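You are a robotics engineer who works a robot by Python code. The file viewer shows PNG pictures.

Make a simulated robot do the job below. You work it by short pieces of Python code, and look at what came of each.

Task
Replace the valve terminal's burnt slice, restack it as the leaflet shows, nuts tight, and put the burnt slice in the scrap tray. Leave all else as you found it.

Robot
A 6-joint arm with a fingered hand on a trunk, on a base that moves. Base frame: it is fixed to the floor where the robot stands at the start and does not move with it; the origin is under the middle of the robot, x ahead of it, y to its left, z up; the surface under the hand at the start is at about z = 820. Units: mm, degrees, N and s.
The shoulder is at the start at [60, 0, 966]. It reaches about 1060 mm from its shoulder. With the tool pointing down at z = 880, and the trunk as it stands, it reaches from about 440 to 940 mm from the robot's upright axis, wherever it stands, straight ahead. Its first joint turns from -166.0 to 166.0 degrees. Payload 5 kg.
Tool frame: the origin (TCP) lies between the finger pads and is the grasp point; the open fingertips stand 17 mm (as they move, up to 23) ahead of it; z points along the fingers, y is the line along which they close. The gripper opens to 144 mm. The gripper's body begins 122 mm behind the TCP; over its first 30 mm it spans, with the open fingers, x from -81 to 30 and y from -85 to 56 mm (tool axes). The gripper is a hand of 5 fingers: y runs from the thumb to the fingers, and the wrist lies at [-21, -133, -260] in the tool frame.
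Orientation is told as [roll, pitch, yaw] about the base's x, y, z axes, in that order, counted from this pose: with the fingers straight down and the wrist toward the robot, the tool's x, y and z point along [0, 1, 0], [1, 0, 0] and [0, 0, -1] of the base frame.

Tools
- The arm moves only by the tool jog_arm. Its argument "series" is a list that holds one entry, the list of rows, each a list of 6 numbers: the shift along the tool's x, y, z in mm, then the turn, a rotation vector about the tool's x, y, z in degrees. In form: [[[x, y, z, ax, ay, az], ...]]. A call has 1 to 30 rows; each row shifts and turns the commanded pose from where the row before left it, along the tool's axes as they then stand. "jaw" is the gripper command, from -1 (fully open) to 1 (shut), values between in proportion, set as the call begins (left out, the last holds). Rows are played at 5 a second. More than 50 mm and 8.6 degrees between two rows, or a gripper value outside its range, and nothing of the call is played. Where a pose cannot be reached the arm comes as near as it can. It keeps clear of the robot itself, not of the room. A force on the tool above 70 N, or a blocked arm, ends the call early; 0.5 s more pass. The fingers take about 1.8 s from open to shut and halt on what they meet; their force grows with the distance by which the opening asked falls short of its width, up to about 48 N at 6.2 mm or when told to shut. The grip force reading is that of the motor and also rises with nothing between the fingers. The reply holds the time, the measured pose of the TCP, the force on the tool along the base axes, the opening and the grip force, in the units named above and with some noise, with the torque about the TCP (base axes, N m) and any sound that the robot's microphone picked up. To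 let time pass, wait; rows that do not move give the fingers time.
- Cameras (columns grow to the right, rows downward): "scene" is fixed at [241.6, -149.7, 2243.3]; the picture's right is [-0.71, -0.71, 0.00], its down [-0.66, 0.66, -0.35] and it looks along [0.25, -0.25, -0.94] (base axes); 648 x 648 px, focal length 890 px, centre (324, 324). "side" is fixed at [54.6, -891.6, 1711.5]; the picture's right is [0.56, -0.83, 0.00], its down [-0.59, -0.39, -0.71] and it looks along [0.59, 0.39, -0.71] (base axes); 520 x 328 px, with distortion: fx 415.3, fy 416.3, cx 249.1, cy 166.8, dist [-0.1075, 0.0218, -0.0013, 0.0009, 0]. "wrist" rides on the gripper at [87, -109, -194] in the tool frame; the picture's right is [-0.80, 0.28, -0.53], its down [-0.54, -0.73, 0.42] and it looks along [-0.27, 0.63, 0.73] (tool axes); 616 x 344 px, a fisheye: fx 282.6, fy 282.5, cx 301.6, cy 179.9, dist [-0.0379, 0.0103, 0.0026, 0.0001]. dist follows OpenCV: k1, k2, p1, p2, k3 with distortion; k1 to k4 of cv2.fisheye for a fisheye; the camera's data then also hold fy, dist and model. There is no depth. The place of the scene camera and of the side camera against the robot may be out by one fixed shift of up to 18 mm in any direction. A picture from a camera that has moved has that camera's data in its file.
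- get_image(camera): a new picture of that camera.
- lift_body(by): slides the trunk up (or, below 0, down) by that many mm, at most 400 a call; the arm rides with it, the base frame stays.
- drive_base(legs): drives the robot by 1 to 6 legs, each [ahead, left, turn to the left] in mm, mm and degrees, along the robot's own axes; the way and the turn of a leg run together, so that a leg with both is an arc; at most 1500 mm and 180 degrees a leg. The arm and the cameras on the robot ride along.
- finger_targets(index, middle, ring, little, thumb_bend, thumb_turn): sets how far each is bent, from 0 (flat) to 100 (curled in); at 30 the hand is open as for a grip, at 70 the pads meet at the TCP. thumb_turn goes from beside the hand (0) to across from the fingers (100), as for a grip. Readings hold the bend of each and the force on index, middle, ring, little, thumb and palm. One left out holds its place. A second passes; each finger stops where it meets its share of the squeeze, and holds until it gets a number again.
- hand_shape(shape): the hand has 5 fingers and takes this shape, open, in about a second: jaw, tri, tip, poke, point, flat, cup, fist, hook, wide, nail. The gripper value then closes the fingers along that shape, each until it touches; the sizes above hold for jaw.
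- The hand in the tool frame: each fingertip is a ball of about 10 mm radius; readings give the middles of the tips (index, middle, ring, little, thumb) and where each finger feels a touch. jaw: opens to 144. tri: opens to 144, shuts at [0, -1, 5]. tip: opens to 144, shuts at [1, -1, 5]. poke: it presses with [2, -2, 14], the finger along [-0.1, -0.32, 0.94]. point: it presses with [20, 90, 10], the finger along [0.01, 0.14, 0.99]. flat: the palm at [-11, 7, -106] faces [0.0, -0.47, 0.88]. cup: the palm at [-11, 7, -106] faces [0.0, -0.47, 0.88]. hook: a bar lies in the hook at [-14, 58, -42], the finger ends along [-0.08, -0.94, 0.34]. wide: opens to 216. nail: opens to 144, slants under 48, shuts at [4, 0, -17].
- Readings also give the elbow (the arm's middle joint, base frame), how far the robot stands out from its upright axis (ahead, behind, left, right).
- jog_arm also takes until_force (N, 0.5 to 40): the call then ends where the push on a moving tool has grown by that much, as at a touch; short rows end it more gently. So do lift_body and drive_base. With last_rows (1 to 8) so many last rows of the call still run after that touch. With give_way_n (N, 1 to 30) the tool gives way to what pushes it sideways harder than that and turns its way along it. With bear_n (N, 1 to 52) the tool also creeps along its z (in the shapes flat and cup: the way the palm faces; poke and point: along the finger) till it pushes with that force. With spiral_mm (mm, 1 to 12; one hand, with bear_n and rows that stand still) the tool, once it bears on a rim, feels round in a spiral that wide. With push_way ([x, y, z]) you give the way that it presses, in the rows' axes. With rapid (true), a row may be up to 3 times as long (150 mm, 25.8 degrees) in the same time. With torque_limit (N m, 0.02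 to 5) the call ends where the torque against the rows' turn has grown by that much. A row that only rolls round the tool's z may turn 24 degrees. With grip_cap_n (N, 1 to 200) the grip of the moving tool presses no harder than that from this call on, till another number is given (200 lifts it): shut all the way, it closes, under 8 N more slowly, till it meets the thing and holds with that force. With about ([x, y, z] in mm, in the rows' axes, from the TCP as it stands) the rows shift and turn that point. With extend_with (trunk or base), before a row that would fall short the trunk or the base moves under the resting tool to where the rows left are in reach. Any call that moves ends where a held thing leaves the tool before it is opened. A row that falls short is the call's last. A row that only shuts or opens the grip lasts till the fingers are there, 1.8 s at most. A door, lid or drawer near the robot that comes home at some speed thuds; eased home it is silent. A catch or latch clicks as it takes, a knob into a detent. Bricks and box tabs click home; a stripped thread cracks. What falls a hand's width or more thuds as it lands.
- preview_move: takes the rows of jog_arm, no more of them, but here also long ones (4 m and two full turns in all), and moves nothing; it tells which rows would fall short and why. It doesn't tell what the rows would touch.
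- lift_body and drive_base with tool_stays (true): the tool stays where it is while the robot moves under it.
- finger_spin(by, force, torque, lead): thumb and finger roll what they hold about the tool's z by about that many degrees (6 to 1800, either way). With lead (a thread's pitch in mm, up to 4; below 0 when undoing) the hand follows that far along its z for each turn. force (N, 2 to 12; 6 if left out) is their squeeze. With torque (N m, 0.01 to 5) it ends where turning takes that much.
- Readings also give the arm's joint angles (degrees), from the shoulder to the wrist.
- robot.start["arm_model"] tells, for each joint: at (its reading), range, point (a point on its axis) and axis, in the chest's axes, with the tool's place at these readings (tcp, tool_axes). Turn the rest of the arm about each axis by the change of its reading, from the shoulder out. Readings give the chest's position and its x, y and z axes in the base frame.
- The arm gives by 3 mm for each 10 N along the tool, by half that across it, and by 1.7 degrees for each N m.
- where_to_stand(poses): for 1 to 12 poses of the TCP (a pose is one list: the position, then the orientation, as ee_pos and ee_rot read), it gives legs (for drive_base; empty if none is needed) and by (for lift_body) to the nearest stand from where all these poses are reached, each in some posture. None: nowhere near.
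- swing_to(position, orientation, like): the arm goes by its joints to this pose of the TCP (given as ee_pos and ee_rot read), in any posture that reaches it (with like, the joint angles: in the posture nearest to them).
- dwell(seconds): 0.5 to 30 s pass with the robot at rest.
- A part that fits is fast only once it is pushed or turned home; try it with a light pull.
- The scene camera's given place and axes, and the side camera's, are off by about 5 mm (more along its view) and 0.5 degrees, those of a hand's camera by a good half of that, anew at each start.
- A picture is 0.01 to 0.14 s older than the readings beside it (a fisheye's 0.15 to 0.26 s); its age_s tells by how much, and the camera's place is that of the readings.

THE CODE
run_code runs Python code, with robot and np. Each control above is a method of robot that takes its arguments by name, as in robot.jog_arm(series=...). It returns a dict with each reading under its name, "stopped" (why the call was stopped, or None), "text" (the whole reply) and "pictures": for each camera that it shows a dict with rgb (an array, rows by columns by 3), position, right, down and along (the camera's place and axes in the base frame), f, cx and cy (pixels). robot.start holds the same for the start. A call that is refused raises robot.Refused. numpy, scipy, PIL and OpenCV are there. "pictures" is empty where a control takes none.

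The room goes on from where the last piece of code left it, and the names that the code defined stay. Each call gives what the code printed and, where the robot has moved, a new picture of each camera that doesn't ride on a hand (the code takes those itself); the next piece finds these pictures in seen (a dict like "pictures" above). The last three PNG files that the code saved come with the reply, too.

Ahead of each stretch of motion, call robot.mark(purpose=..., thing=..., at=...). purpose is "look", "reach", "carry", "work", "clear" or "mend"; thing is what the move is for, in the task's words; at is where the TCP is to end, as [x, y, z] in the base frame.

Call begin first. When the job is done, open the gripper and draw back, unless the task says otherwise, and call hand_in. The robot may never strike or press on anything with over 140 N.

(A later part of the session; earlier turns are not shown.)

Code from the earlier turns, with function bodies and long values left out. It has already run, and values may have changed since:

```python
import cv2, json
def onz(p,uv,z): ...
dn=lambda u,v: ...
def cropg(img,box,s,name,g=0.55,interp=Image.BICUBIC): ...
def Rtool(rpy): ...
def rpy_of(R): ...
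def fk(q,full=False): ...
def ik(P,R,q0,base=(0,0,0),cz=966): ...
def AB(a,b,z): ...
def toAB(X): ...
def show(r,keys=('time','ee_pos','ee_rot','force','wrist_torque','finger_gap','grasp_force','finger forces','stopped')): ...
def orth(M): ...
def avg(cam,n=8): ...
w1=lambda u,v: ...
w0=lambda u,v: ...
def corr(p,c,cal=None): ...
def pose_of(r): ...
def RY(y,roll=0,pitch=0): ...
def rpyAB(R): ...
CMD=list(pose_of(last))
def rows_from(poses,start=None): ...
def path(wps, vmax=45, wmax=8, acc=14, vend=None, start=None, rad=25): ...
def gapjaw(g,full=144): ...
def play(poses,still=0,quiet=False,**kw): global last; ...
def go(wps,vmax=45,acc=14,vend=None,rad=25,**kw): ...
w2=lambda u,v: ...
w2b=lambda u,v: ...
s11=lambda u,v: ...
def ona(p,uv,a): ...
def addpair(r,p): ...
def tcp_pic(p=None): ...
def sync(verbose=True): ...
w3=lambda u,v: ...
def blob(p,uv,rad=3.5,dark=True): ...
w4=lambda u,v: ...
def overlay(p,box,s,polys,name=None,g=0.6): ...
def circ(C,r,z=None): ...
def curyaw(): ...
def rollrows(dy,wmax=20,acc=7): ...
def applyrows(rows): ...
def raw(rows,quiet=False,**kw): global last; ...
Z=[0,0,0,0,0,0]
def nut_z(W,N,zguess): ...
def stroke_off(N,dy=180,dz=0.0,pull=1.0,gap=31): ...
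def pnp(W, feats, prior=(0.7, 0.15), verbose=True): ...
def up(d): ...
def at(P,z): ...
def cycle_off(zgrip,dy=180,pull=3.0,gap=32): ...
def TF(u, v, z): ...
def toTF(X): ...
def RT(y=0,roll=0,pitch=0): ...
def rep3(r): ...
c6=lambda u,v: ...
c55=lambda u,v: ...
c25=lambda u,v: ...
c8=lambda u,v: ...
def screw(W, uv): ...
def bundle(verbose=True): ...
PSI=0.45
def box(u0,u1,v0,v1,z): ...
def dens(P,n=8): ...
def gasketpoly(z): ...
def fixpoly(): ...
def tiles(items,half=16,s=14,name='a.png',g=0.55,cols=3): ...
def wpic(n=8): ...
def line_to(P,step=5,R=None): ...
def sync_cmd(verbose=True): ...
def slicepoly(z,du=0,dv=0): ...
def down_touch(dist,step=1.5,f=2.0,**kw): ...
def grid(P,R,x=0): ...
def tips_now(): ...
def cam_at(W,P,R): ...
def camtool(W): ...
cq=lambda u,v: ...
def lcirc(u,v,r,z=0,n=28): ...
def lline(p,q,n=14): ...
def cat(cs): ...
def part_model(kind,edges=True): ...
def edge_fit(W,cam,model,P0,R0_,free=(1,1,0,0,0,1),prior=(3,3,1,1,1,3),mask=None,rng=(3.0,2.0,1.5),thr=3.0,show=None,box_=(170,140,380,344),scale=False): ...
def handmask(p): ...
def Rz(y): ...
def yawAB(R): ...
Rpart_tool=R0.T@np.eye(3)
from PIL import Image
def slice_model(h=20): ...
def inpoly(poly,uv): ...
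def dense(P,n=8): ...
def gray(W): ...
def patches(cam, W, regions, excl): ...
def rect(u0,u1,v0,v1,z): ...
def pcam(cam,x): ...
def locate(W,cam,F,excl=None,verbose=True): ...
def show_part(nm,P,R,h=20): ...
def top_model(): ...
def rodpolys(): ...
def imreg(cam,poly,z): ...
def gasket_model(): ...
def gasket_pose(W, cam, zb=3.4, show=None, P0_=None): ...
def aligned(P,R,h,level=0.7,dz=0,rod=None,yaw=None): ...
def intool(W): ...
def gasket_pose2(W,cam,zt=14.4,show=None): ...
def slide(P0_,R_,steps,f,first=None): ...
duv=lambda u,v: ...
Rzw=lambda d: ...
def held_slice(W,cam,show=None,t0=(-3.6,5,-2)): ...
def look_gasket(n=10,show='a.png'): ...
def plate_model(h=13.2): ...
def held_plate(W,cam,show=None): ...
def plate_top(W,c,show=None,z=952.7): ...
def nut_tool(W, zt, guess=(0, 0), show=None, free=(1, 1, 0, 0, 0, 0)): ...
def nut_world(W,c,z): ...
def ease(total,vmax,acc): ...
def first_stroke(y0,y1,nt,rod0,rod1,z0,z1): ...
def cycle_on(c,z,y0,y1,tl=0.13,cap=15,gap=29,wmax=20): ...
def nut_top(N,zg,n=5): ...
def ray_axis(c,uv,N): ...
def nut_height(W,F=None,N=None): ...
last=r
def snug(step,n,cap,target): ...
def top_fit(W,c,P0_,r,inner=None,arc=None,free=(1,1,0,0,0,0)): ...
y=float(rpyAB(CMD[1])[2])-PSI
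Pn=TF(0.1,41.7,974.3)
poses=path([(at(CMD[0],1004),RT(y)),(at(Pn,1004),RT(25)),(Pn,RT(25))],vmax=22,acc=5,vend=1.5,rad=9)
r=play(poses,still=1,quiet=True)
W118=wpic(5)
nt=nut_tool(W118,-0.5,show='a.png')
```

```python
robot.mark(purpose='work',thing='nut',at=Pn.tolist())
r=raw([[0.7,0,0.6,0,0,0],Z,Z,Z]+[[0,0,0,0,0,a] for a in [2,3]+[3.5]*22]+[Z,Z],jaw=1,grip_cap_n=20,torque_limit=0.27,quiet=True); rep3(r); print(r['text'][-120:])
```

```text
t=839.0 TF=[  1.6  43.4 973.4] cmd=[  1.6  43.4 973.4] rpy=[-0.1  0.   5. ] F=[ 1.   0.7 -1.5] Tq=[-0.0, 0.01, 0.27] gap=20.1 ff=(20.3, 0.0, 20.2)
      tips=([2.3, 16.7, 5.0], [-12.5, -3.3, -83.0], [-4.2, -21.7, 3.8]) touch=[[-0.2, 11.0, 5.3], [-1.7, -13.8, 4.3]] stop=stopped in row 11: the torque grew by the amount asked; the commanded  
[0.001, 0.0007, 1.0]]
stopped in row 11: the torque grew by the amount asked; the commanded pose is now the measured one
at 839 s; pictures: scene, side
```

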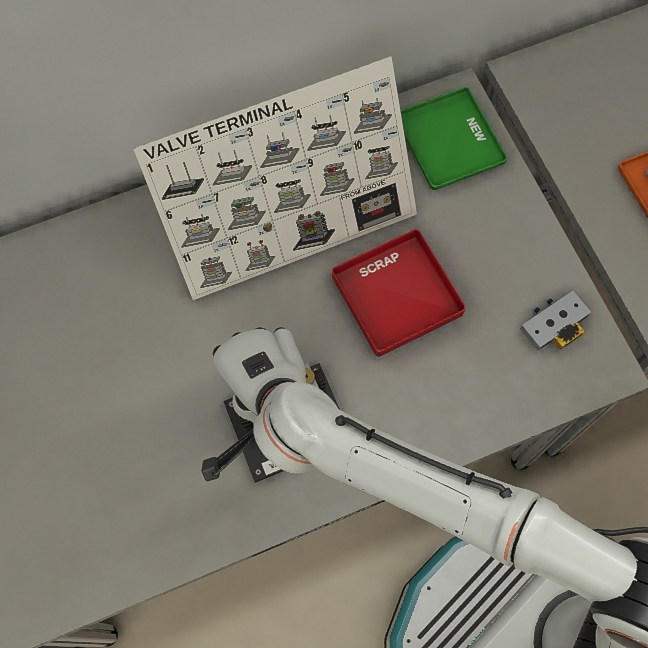

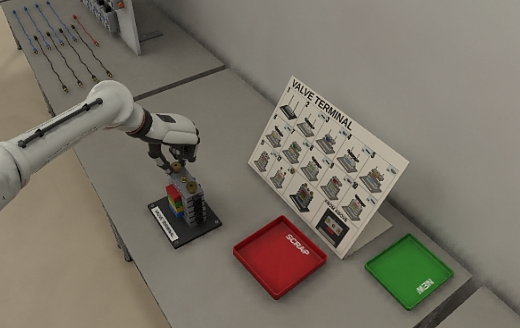

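```python
CMD[:]=pose_of(last); sync_cmd()
robot.mark(purpose='clear',thing='nut',at=at(CMD[0],1006).tolist())
r=raw([Z],jaw=gapjaw(38),quiet=True); rep3(r)
if r['finger forces'][0]>1 or r['finger forces'][4]>1: r=raw([Z,Z],quiet=True); rep3(r)
y=float(rpyAB(CMD[1])[2])-PSI
Pb=at(TF(-29.5,-479.3,0)+Rz(12.4)@np.array([-4.8,3.5,0]),838.2); Rb=RY(12.4)
poses=path([(at(CMD[0],1010),RT(y)),(TF(-12,-130,1006),RT(7)),(at(Pb,905),Rb),(at(Pb,876),Rb)],vmax=45,acc=6,vend=5,rad=12)
print(len(poses),[np.round(toTF(p)).tolist() for p,_ in poses])
robot.mark(purpose='reach',thing='burnt slice',at=Pb.tolist())
r=play(poses,quiet=True); rep3(r)
r=robot.hand_shape(shape='jaw'); last=r; rep3(r)
W119=wpic(8)
Pp,Rp,info=edge_fit(W119,camtool(W119),part_model('slice'),np.array([-3.5,4.8,r['ee_pos'][2]-840.7]),Rpart_tool,free=(1,1,0,0,0,1),mask=handmask,rng=(4,3,2,1.5),show='a.png')
print(np.round(Pp,2),info)
```

```text
cmd offset [-0.52, -0.88, -0.42] sd [0.36, 0.49, 0.46]
t=840.5 TF=[  1.6  43.6 973.5] cmd=[  1.1  42.6 973. ] rpy=[0.3 0.  4.3] F=[ 0.2 -0.2  0.1] Tq=[0.05, 0.01, -0.01] gap=39.0 ff=(0.0, 0.0, 0.0)
      tips=([0.6, 28.1, 5.5], [-12.5, -5.4, -68.4], [0.1, -30.8, 4.0]) touch=[] stop= 
21 [[1.0, 43.0, 979.0], [1.0, 43.0, 990.0], [1.0, 41.0, 1005.0], [-0.0, 24.0, 1010.0], [-2.0, -4.0, 1009.0], [-5.0, -38.0, 1008.0], [-8.0, -77.0, 1007.0], [-11.0, -119.0, 1006.0], [-14.0, -159.0, 997.0], [-17.0, -200.0, 986.0], [-19.0, -240.0, 974.0], [-22.0, -280.0, 962.0], [-25.0, -320.0, 951.0], [-27.0, -361.0, 939.0], [-30.0, -397.0, 928.0], [-32.0, -429.0, 919.0], [-33.0, -455.0, 911.0], [-35.0, -473.0, 904.0], [-35.0, -477.0, 891.0], [-35.0, -477.0, 881.0], [-35.0, -477.0, 876.0]]
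t=845.7 TF=[ -39.6 -474.8  872.6] cmd=[ -34.9 -476.9  876. ] rpy=[ 0.6 -0.1 11.8] F=[-0.2  0.1  0.5] Tq=[-0.0, 0.01, 0.04] gap=39.0 ff=(0.1, 0.0, 0.0)
      tips=([0.6, 28.1, 5.5], [-12.3, -4.6, -66.5], [0.1, -30.2, 3.7]) touch=[] stop= 
t=846.6 TF=[ -39.3 -474.9  872.7] cmd=[ -34.9 -476.9  876. ] rpy=[ 0.6 -0.1 11.8] F=[0.5 0.2 0.5] Tq=[0.04, -0.01, 0.02] gap=135.7 ff=(0.1, 0.0, 0.1)
      tips=([8.4, 80.4, 5.8], [-15.6, 75.6, 6.1], [-0.7, -81.9, 3.6]) touch=[] stop= 
[-5.4  8.6 32. ] {'n': 124, 'mad': 0.12, 'bias': [0.01, -0.0, 0.1, 0.05, 0.24, -0.2, -0.19, 0.0], 'd': [3.8, -1.92, 0.72]}
at 850 s; pictures: scene, side, a.png
```

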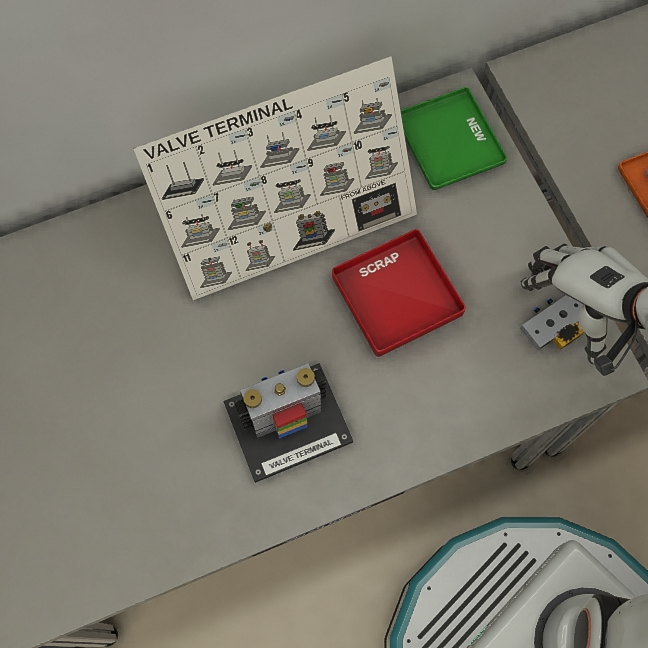

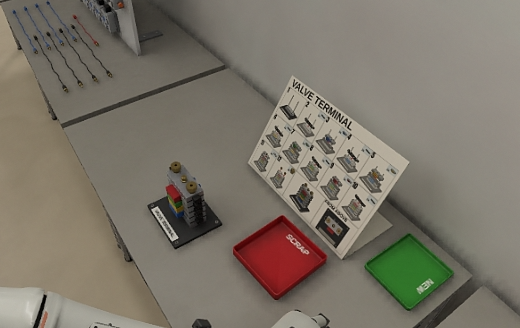

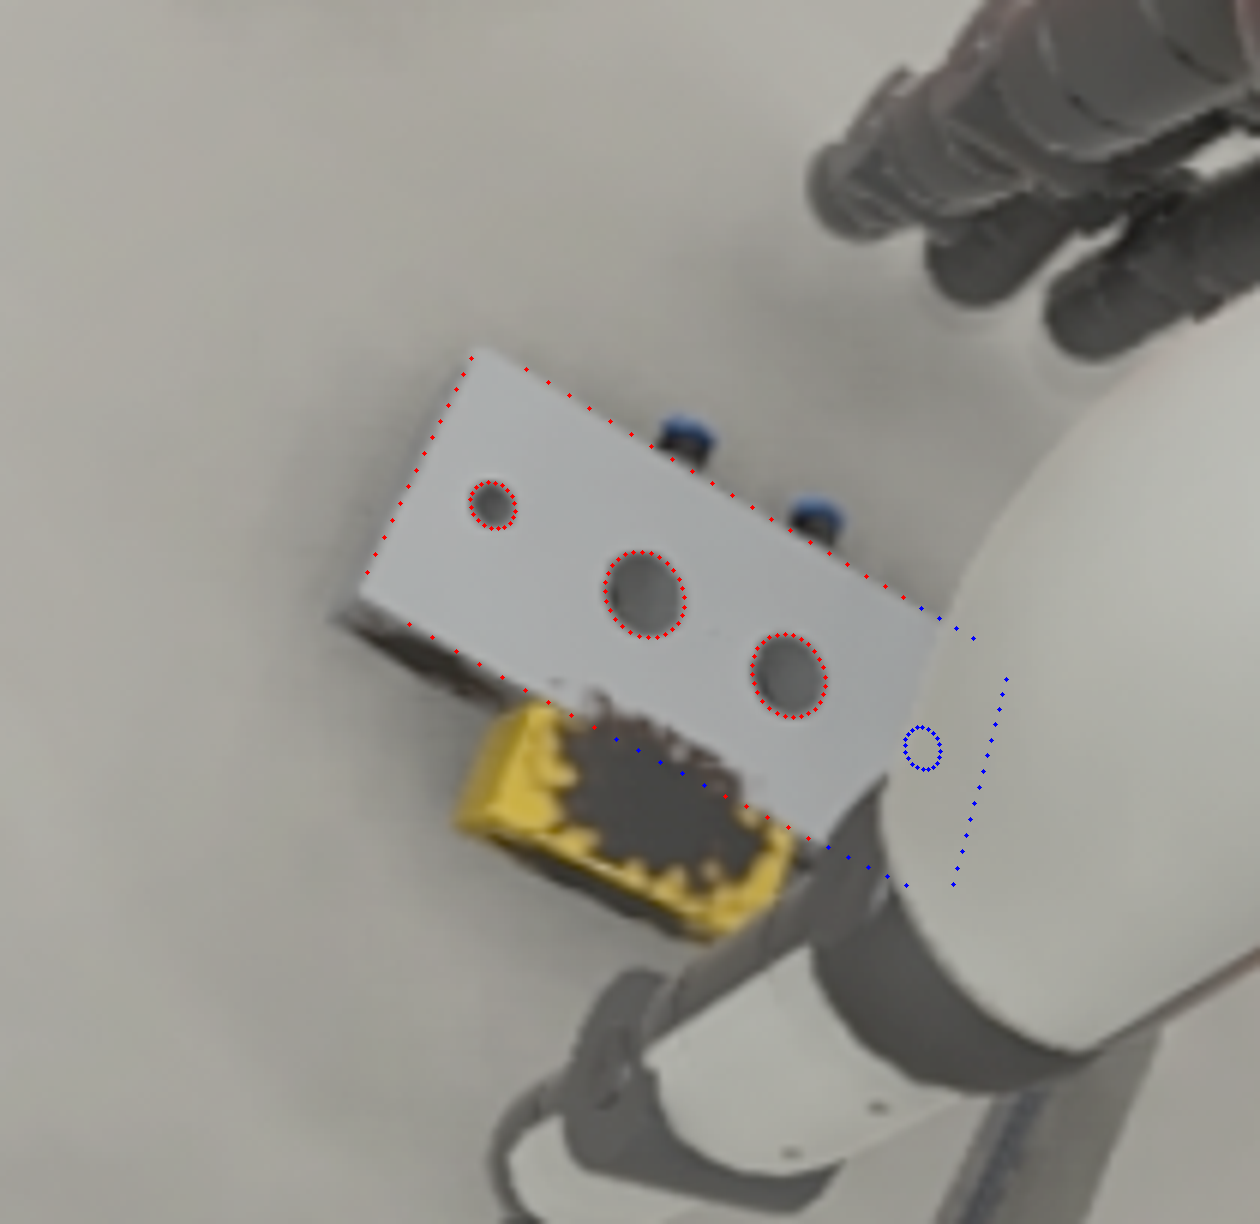

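```python
CMD[:]=pose_of(last); Pm=CMD[0].copy(); sync_cmd(); print(toTF(CMD[0]),rpyAB(CMD[1]))
Pg=at(Pm+CMD[1]@np.array([Pp[0]+3.6,Pp[1]-4.8,0]),838.6); print(toTF(Pg))
robot.mark(purpose='reach',thing='burnt slice',at=Pg.tolist())
r=play(path([(Pg,RY(12.4))],vmax=7,acc=2.5,vend=1.5),quiet=True,jaw=gapjaw(108)); rep3(r)
r=raw([Z],jaw=1,grip_cap_n=22,quiet=True); rep3(r)
if r['finger forces'][4]<15: r=raw([Z,Z],quiet=True); rep3(r)
W120=wpic(6)
Pp,Rp,info=edge_fit(W120,camtool(W120),part_model('slice'),np.array([-3.6,5,-2.4]),Rpart_tool,free=(1,1,0,0,0,1),mask=handmask,show='a.png')
print(np.round(Pp,2),info)
```

```text
cmd offset [3.53, 0.78, 1.21] sd [5.21, 0.94, 2.04]
[ -35.8 -474.1  873.9] [ 0.6 -0.1 11.8]
[ -35.3 -475.9  838.6]
t=854.1 TF=[ -40.5 -477.9  836.4] cmd=[ -35.3 -475.9  838.6] rpy=[-0.1 -0.2 12.3] F=[ 0.7 -0.   1. ] Tq=[0.06, -0.11, 0.01] gap=108.9 ff=(0.0, 1.0, 0.0)
      tips=([8.1, 64.2, 6.3], [-16.6, 65.1, 4.2], [0.4, -65.4, 4.0]) touch=[[-9.5, 64.7, 16.7]] stop= 
t=855.0 TF=[ -40.3 -478.   836.3] cmd=[ -35.3 -475.9  838.6] rpy=[-0.1 -0.2 12.2] F=[0.4 0.1 1.1] Tq=[-0.03, -0.07, 0.02] gap=90.7 ff=(0.3, 1.3, 0.0)
      tips=([8.0, 55.5, 6.6], [-16.1, 55.4, 4.8], [-0.1, -55.5, 3.4]) touch=[[-10.8, 52.9, 14.8]] stop= 
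t=856.1 TF=[ -40.9 -478.1  836.6] cmd=[ -35.3 -475.9  838.6] rpy=[-0.1 -0.1 12.3] F=[0.3 0.  1.5] Tq=[-0.03, 0.01, 0.02] gap=74.1 ff=(11.5, 7.6, 19.5)
      tips=([8.5, 47.6, 6.1], [-16.0, 49.6, 5.2], [-0.3, -46.9, 4.9]) touch=[[7.8, 41.4, 6.1], [-14.2, 42.0, 8.1], [1.5, -39.9, 5.9]] stop= 
[-4.   5.1 -2.4] {'n': 101, 'mad': 0.11, 'bias': [0.09, -0.0, 0.11, 0.15, 0.12, -0.15, -0.02, 0.0], 'd': [0.12, -0.37, -0.1]}
at 856 s; pictures: scene, side, a.png
```

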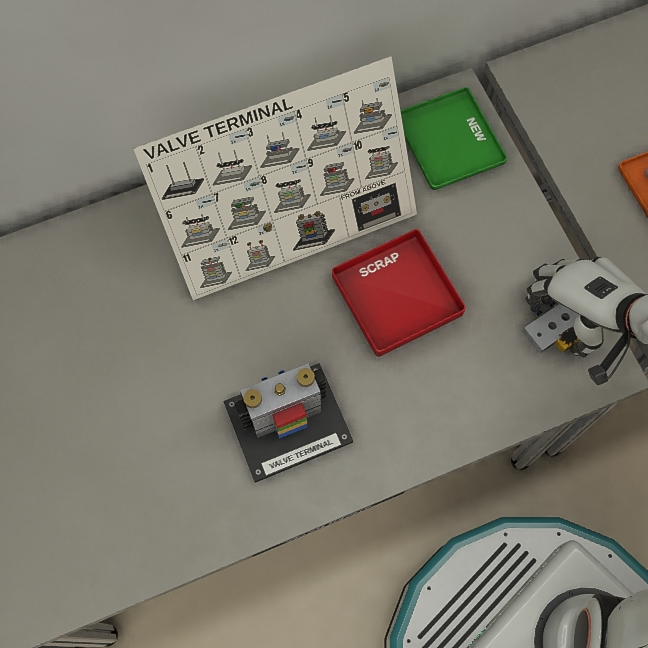

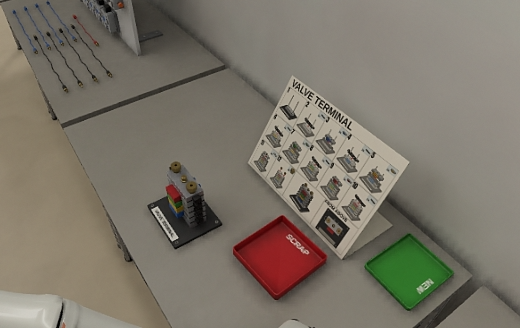

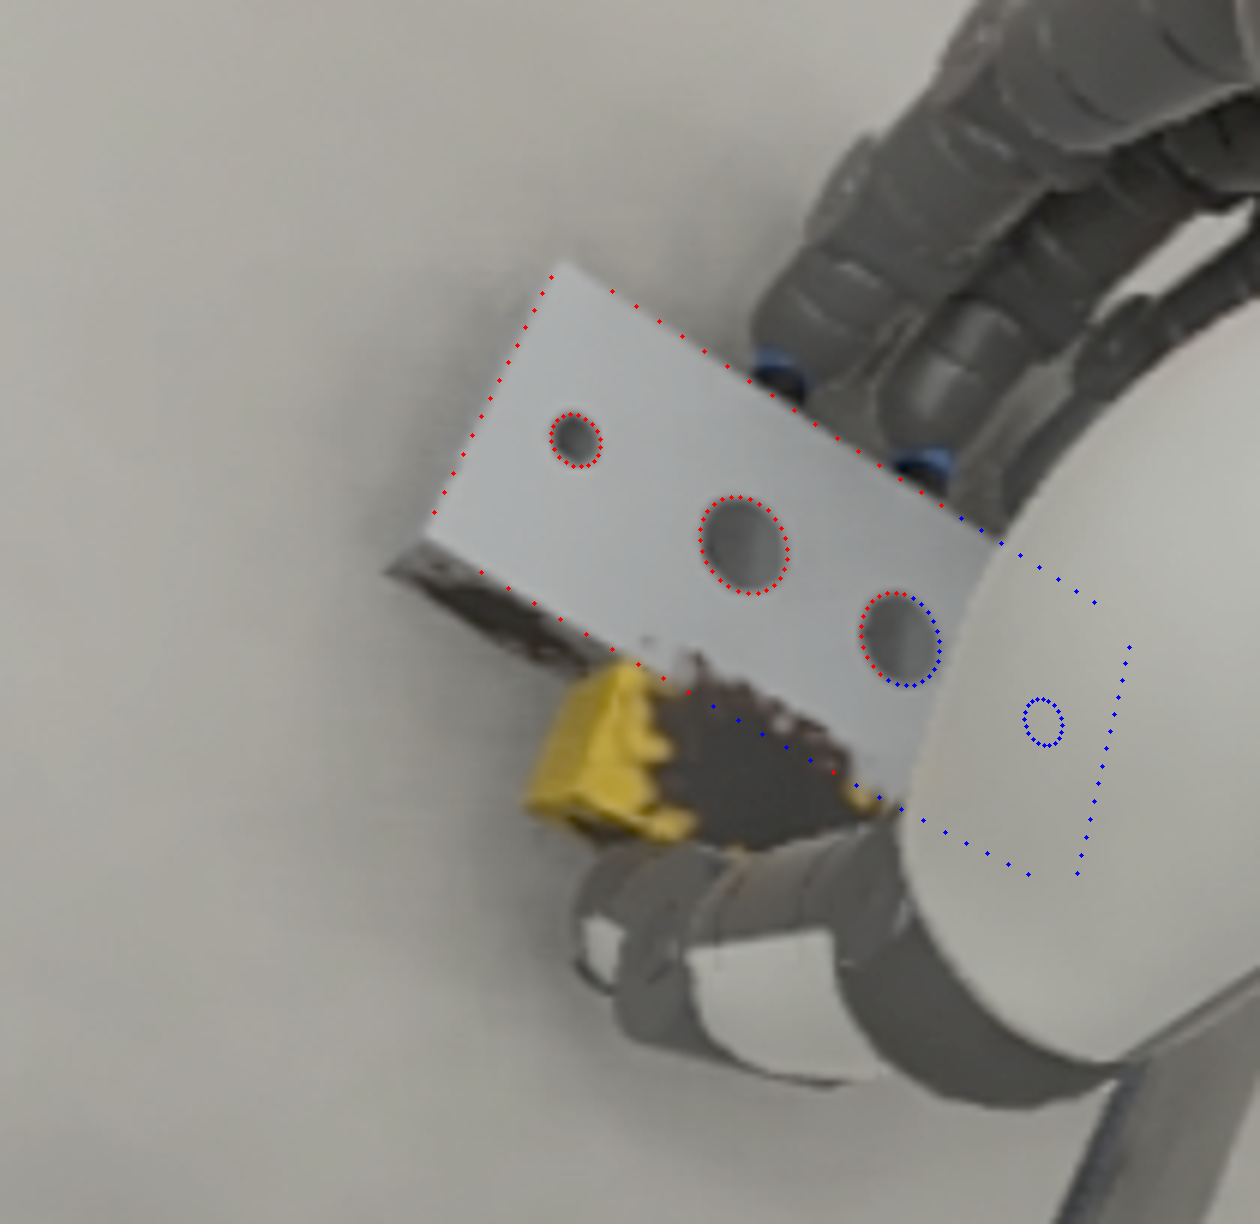

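```python
CMD[:]=[np.array(last['ee_pos'],float),RY(12.35)]; sync_cmd(); print(toTF(CMD[0]))
Ps=TF(119.0,-254.0,840); Rs=RT(4.8)
robot.mark(purpose='carry',thing='burnt slice',at=Ps.tolist())
poses=path([(CMD[0]+[0,0,45],CMD[1]),(at(Ps,895),Rs),(at(Ps,850),Rs)],vmax=42,acc=9,vend=4,rad=22)
print(len(poses),[np.round(toTF(p)).tolist() for p,_ in poses])
r=play(poses,quiet=True); rep3(r)
r=down_touch(14,step=1.6,f=2.5)
W121=wpic(5); cropg(W121['rgb'],(130,100,430,344),4,'a.png')
```

```text
cmd offset [0.29, 0.58, 0.29] sd [0.48, 0.57, 0.72]
[ -40.6 -477.6  836.9]
13 [[-41.0, -478.0, 846.0], [-41.0, -477.0, 864.0], [-34.0, -469.0, 880.0], [-15.0, -442.0, 884.0], [9.0, -408.0, 886.0], [33.0, -374.0, 888.0], [58.0, -340.0, 890.0], [82.0, -306.0, 892.0], [105.0, -274.0, 894.0], [117.0, -256.0, 886.0], [119.0, -254.0, 867.0], [119.0, -254.0, 854.0], [119.0, -254.0, 850.0]]
t=859.8 TF=[ 119.9 -254.9  848.2] cmd=[ 119. -254.  850.] rpy=[-0.1  0.   5.2] F=[-0.5  0.1 -0.8] Tq=[0.02, -0.0, 0.0] gap=73.1 ff=(12.2, 8.5, 20.8)
      tips=([8.5, 47.6, 6.1], [-16.2, 47.5, 6.0], [-1.4, -47.0, 4.1]) touch=[[7.8, 40.9, 5.6], [-14.9, 40.9, 5.0], [-0.9, -39.0, 3.4]] stop= 
cmd offset [0.66, -0.31, -0.35] sd [0.62, 0.65, 0.3]
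t=861.8 TF=[ 120.2 -253.9  841.6] cmd=[ 119.7 -254.3  841.2] rpy=[-0.1 -0.1  5.2] F=[ 0.6 -1.  -0.3] Tq=[0.03, -0.05, 0.04] gap=73.0 ff=(13.4, 8.0, 20.6)
      tips=([8.5, 47.6, 6.1], [-14.1, 47.6, 5.0], [-0.7, -47.4, 4.1]) touch=[[8.5, 42.3, 6.8], [-15.6, 41.2, 5.0], [-0.3, -38.6, 4.9]] stop=stopped in row 7: the force on the tool changed by as much as was aske
at 862 s; pictures: scene, side, a.png
```

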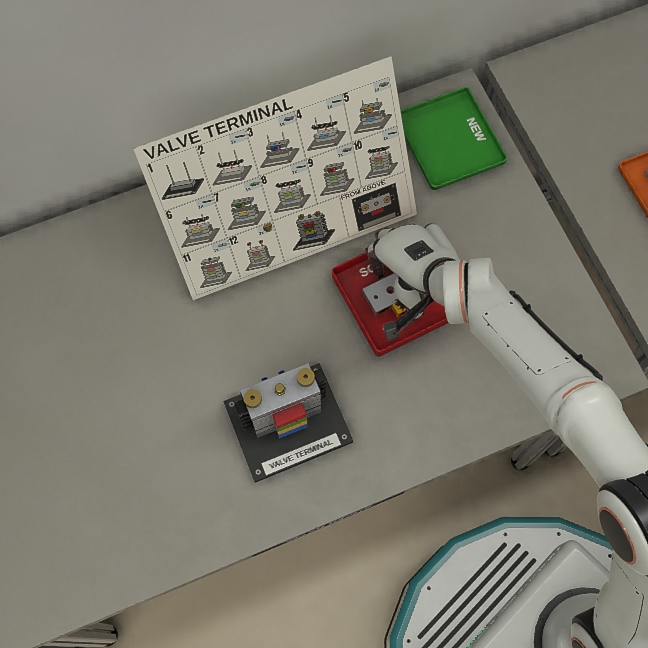

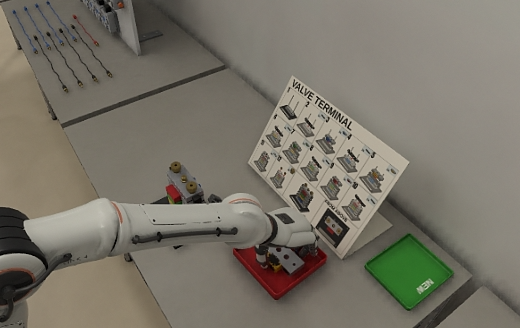

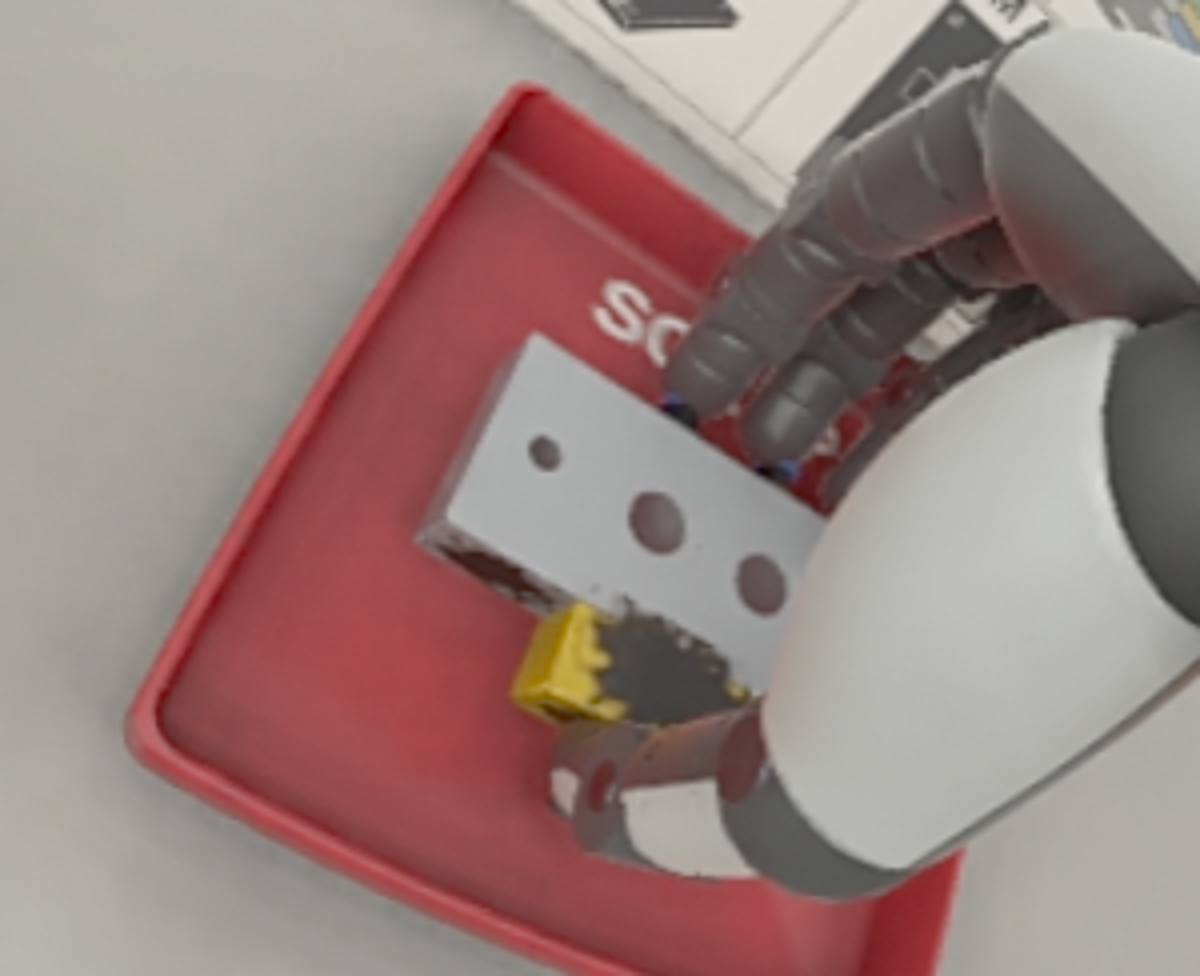

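```python
Pe=TF(-10,-330,1060)
robot.mark(purpose='clear',thing='burnt slice',at=Pe.tolist())
r=raw([Z],jaw=gapjaw(93),quiet=True); rep3(r)
if max(r['finger forces'])>1: r=raw([Z,Z],quiet=True); rep3(r)
poses=path([(CMD[0]+[0,0,75],CMD[1]),(Pe,RT(5))],vmax=40,acc=8,vend=6,rad=25)
k=next(i for i,(p,_) in enumerate(poses) if p[2]>895)
r=play(poses[:k+1],quiet=True); r=play(poses[k+1:],still=2,quiet=True,jaw=-1); rep3(r)
S=avg('scene',10); D=avg('side',10); W122=wpic(10)
Image.fromarray(S['rgb']).resize((1296,1296),Image.LANCZOS).save('a.png')
cropg(D['rgb'],(130,130,340,310),6,'b.png',0.7)
cropg(W122['rgb'],(0,0,616,344),2,'c.png',0.8)
```

```text
t=863.3 TF=[ 119.8 -254.2  841.6] cmd=[ 119.7 -254.3  841.2] rpy=[-0.2  0.   5.2] F=[-0.6 -0.   0. ] Tq=[-0.04, -0.03, -0.01] gap=96.4 ff=(0.0, 0.8, 0.0)
      tips=([8.6, 57.0, 6.2], [-14.7, 59.9, 5.7], [-0.2, -58.5, 3.5]) touch=[[-15.7, 85.9, -8.8]] stop= 
t=867.2 TF=[ -10.  -329.7 1058.4] cmd=[ -10. -330. 1060.] rpy=[-0.1  0.   5.2] F=[ 0.1 -0.1  0.1] Tq=[-0.01, -0.03, -0.03] gap=138.8 ff=(0.0, 0.1, 0.0)
      tips=([8.7, 81.5, 5.2], [-15.8, 81.4, 6.4], [-0.8, -83.6, 3.1]) touch=[] stop=
at 867 s; pictures: scene, side, a.png, b.png, c.png
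```

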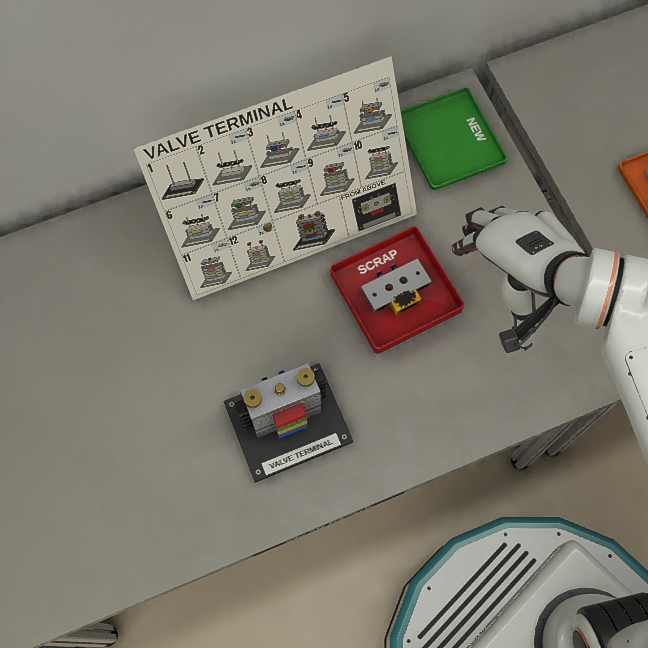

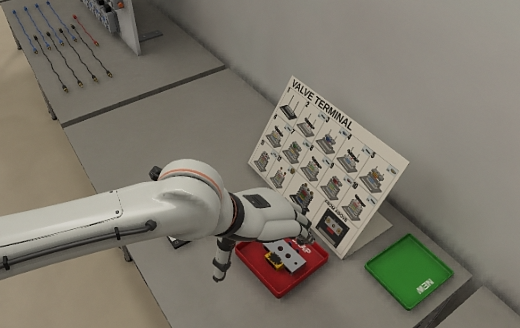

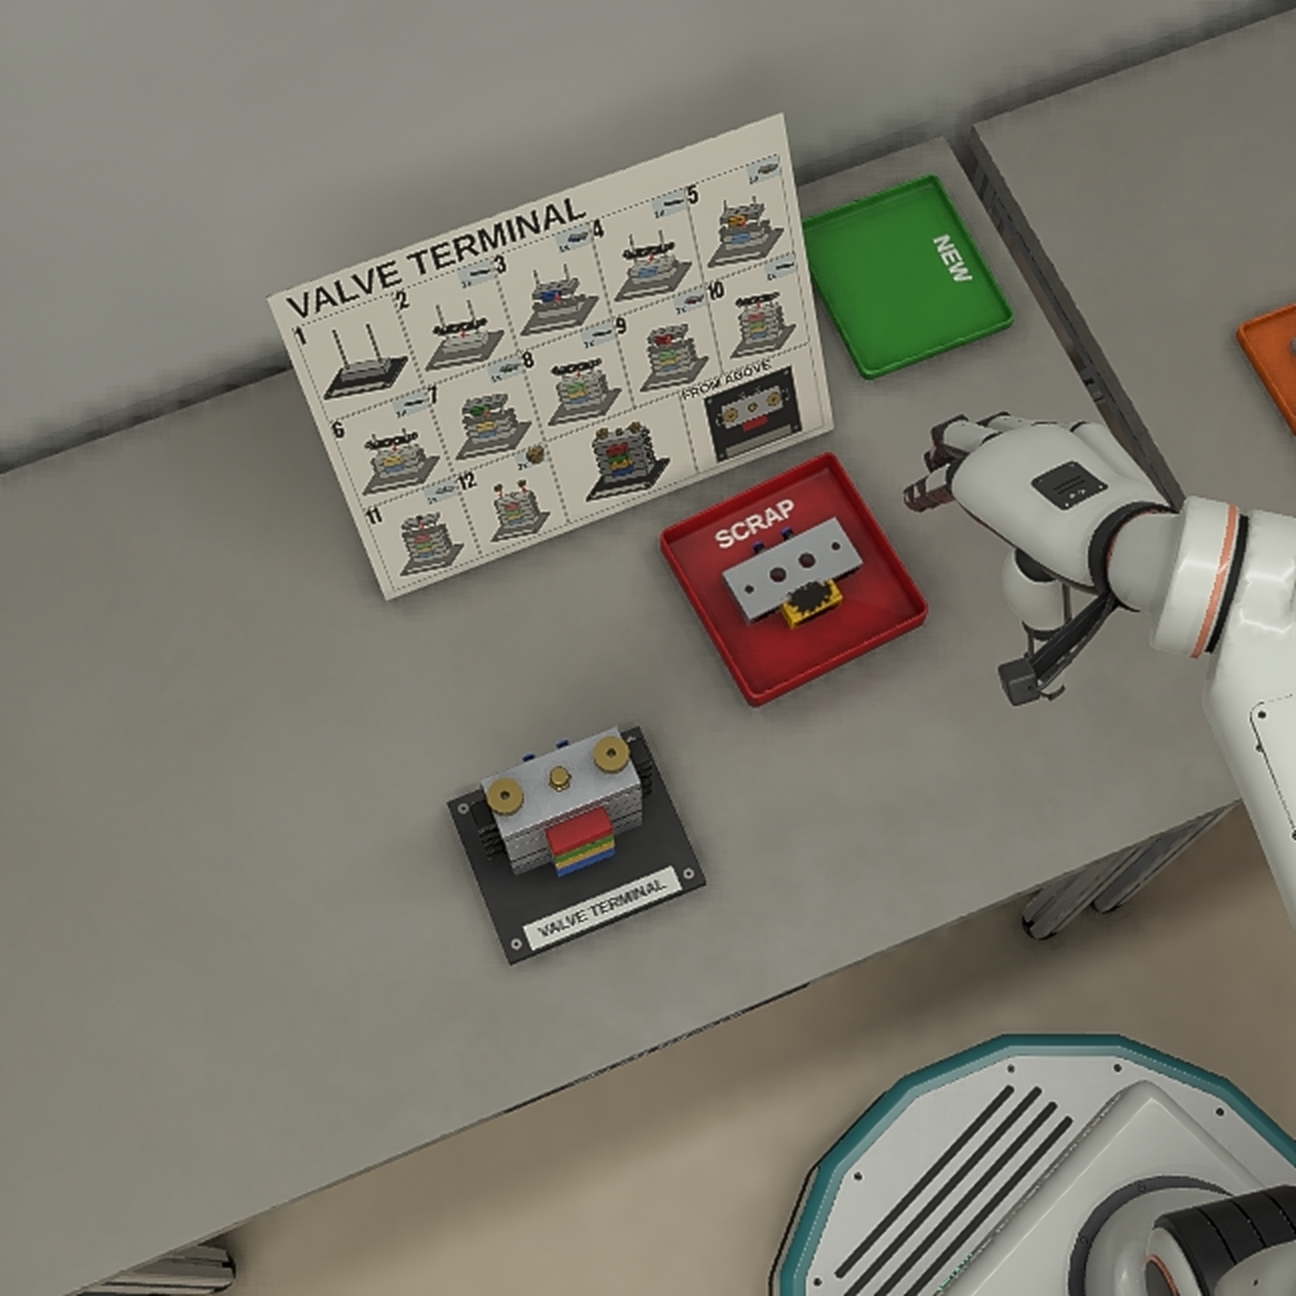

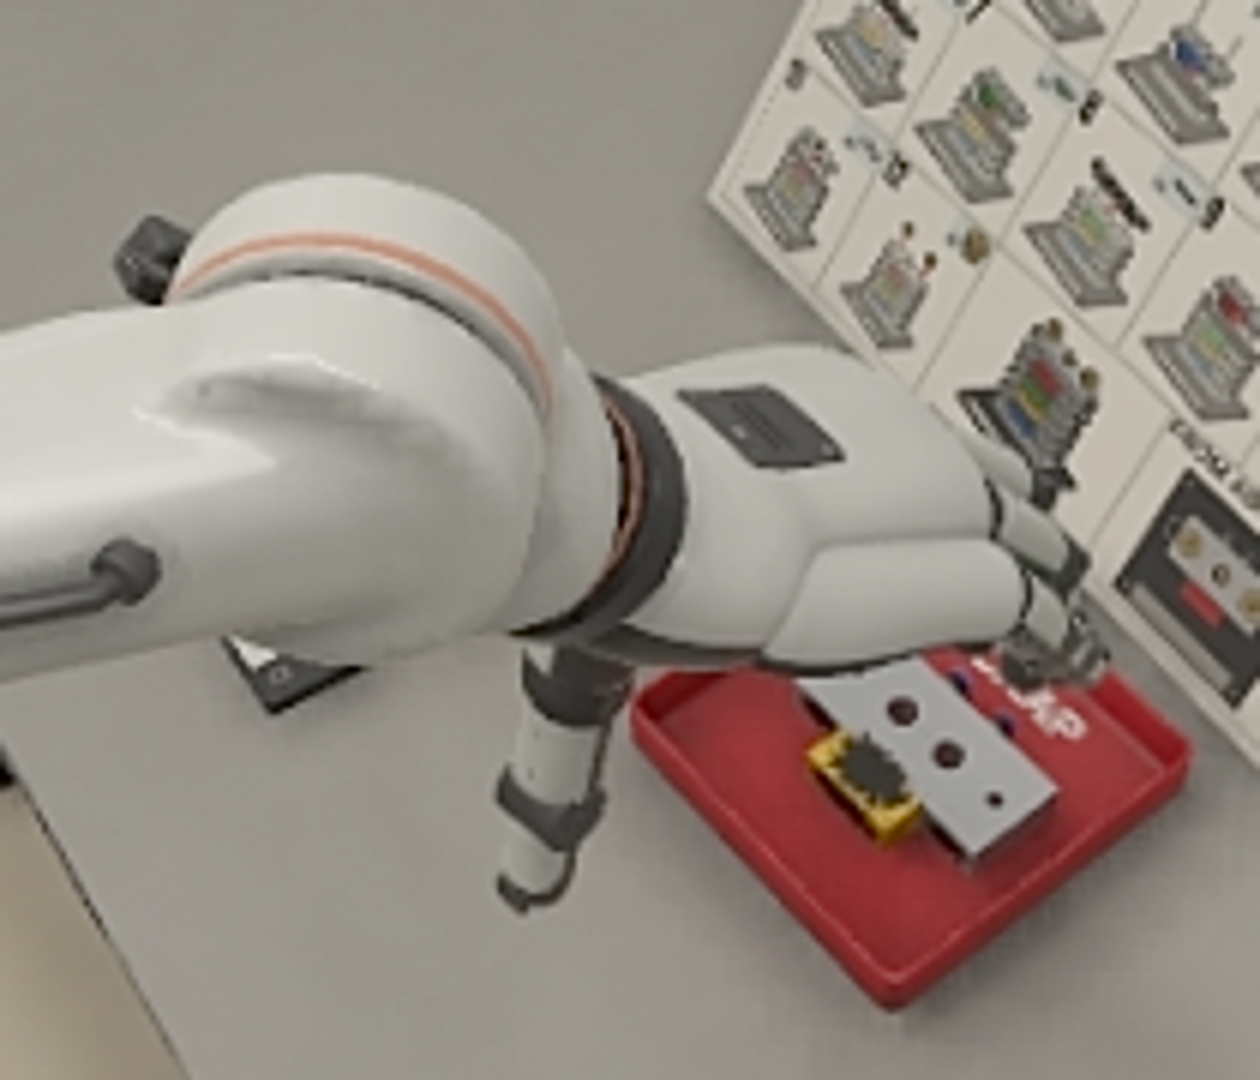

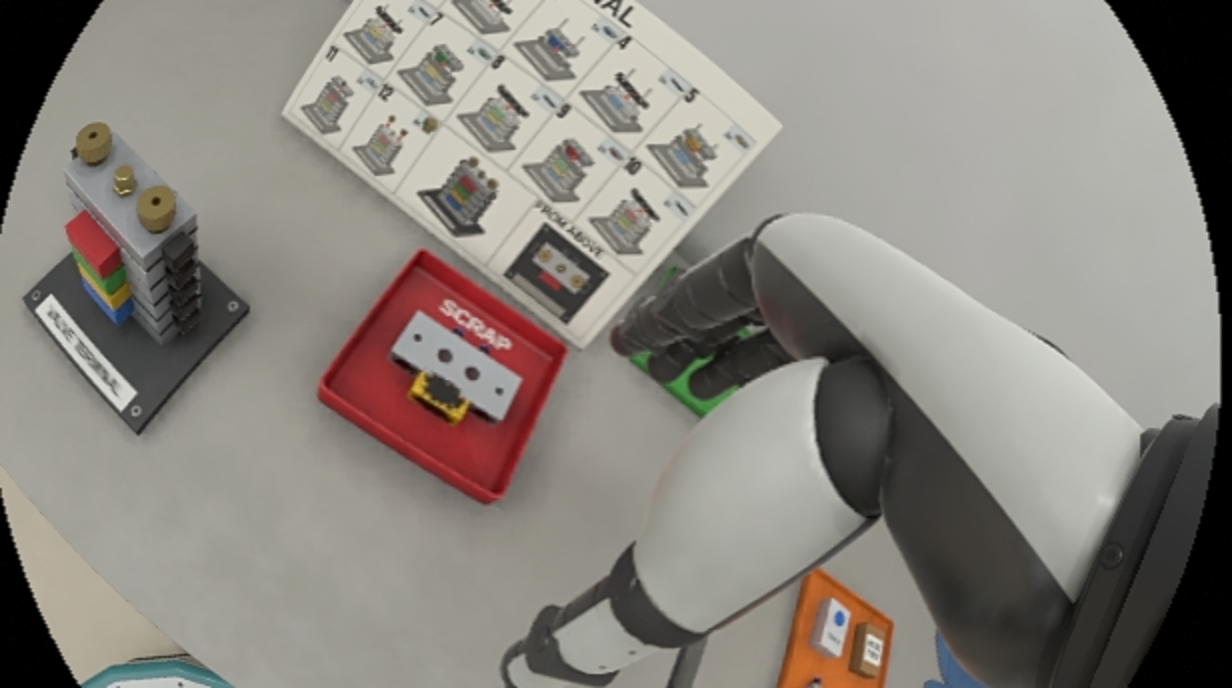

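```python
s0=robot.start['pictures']['scene']['rgb']
o=Image.new('RGB',(1560,900)); 
o.paste(cropg(s0,(130,50,520,500),2,None,0.8),(0,0)); o.paste(cropg(S['rgb'],(130,50,520,500),2,None,0.8),(780,0)); o.save('a.png')
def mask_c(img,kind):
    a=img.astype(int); m=((a[...,0]>a[...,1]+50)&(a[...,0]>a[...,2]+45)&(a[...,1]<80)) if kind=='red' else ((a[...,1]>a[...,0]+35)&(a[...,1]>a[...,2]+35))
    box=np.zeros_like(m); 
    if kind=='red': box[222:362,322:475]=1
    else: box[80:195,408:515]=1
    pts=np.argwhere(m&box)[:,::-1].astype(np.float32); return cv2.minAreaRect(pts)
Sc=corr(S,'scene')
for kind in ('red','green'):
    a,b=mask_c(s0,kind),mask_c(S['rgb'],kind); print(kind,'tray moved mm',np.round(np.linalg.norm(onz(Sc,a[0],840)-onz(Sc,b[0],840)),1),'turned',round(b[2]-a[2],1))
cropg(W122['rgb'],(5,50,135,225),7,'b.png',0.7)
```

```text
red tray moved mm 5.4 turned 2.5
green tray moved mm 0.7 turned 1.8
at 867 s; pictures: a.png, b.png
```

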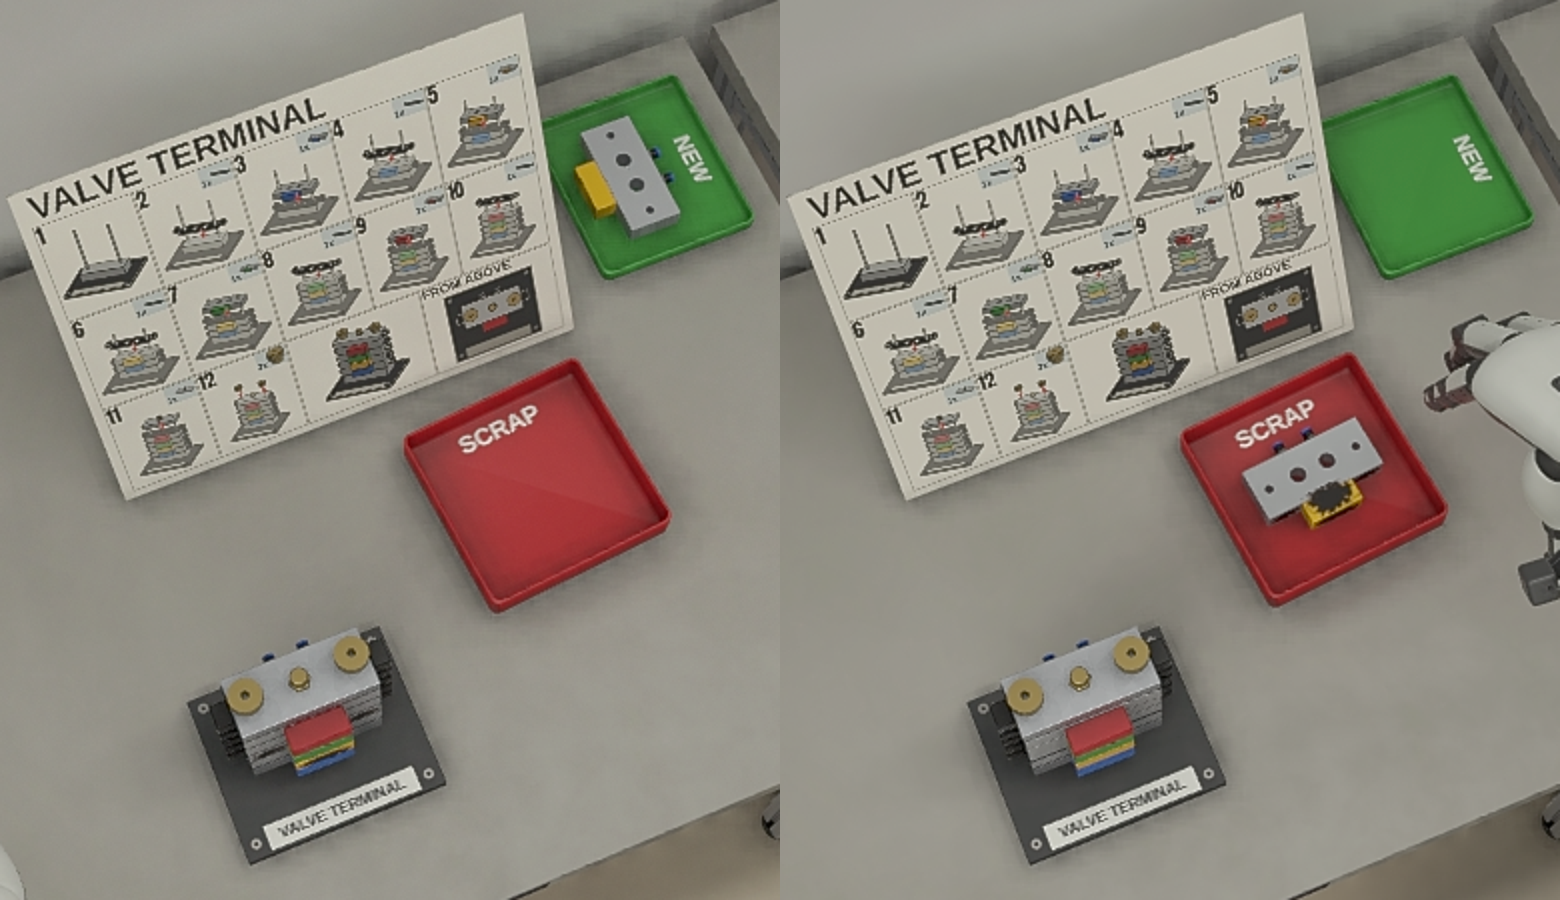

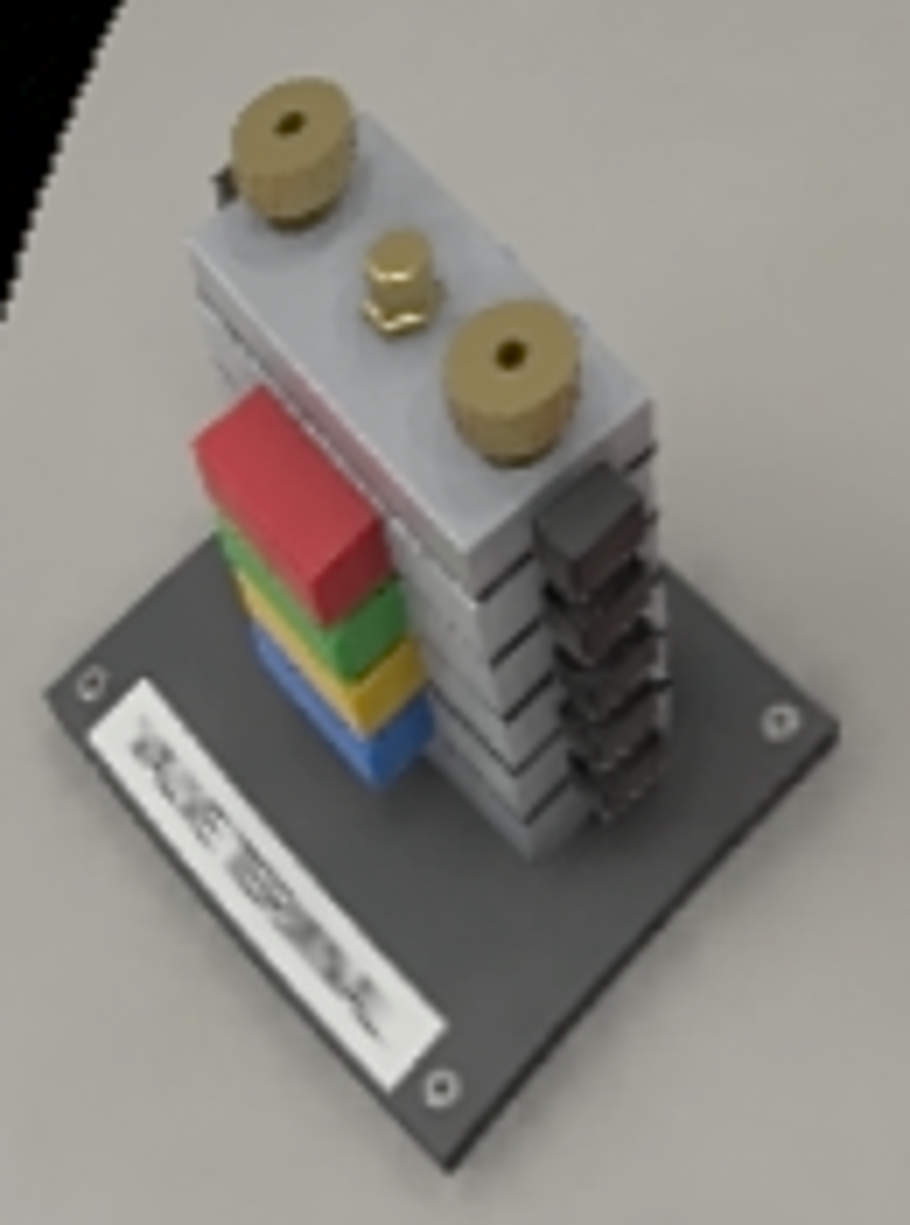

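Request:
hand_in()

```text
Handed in.
```

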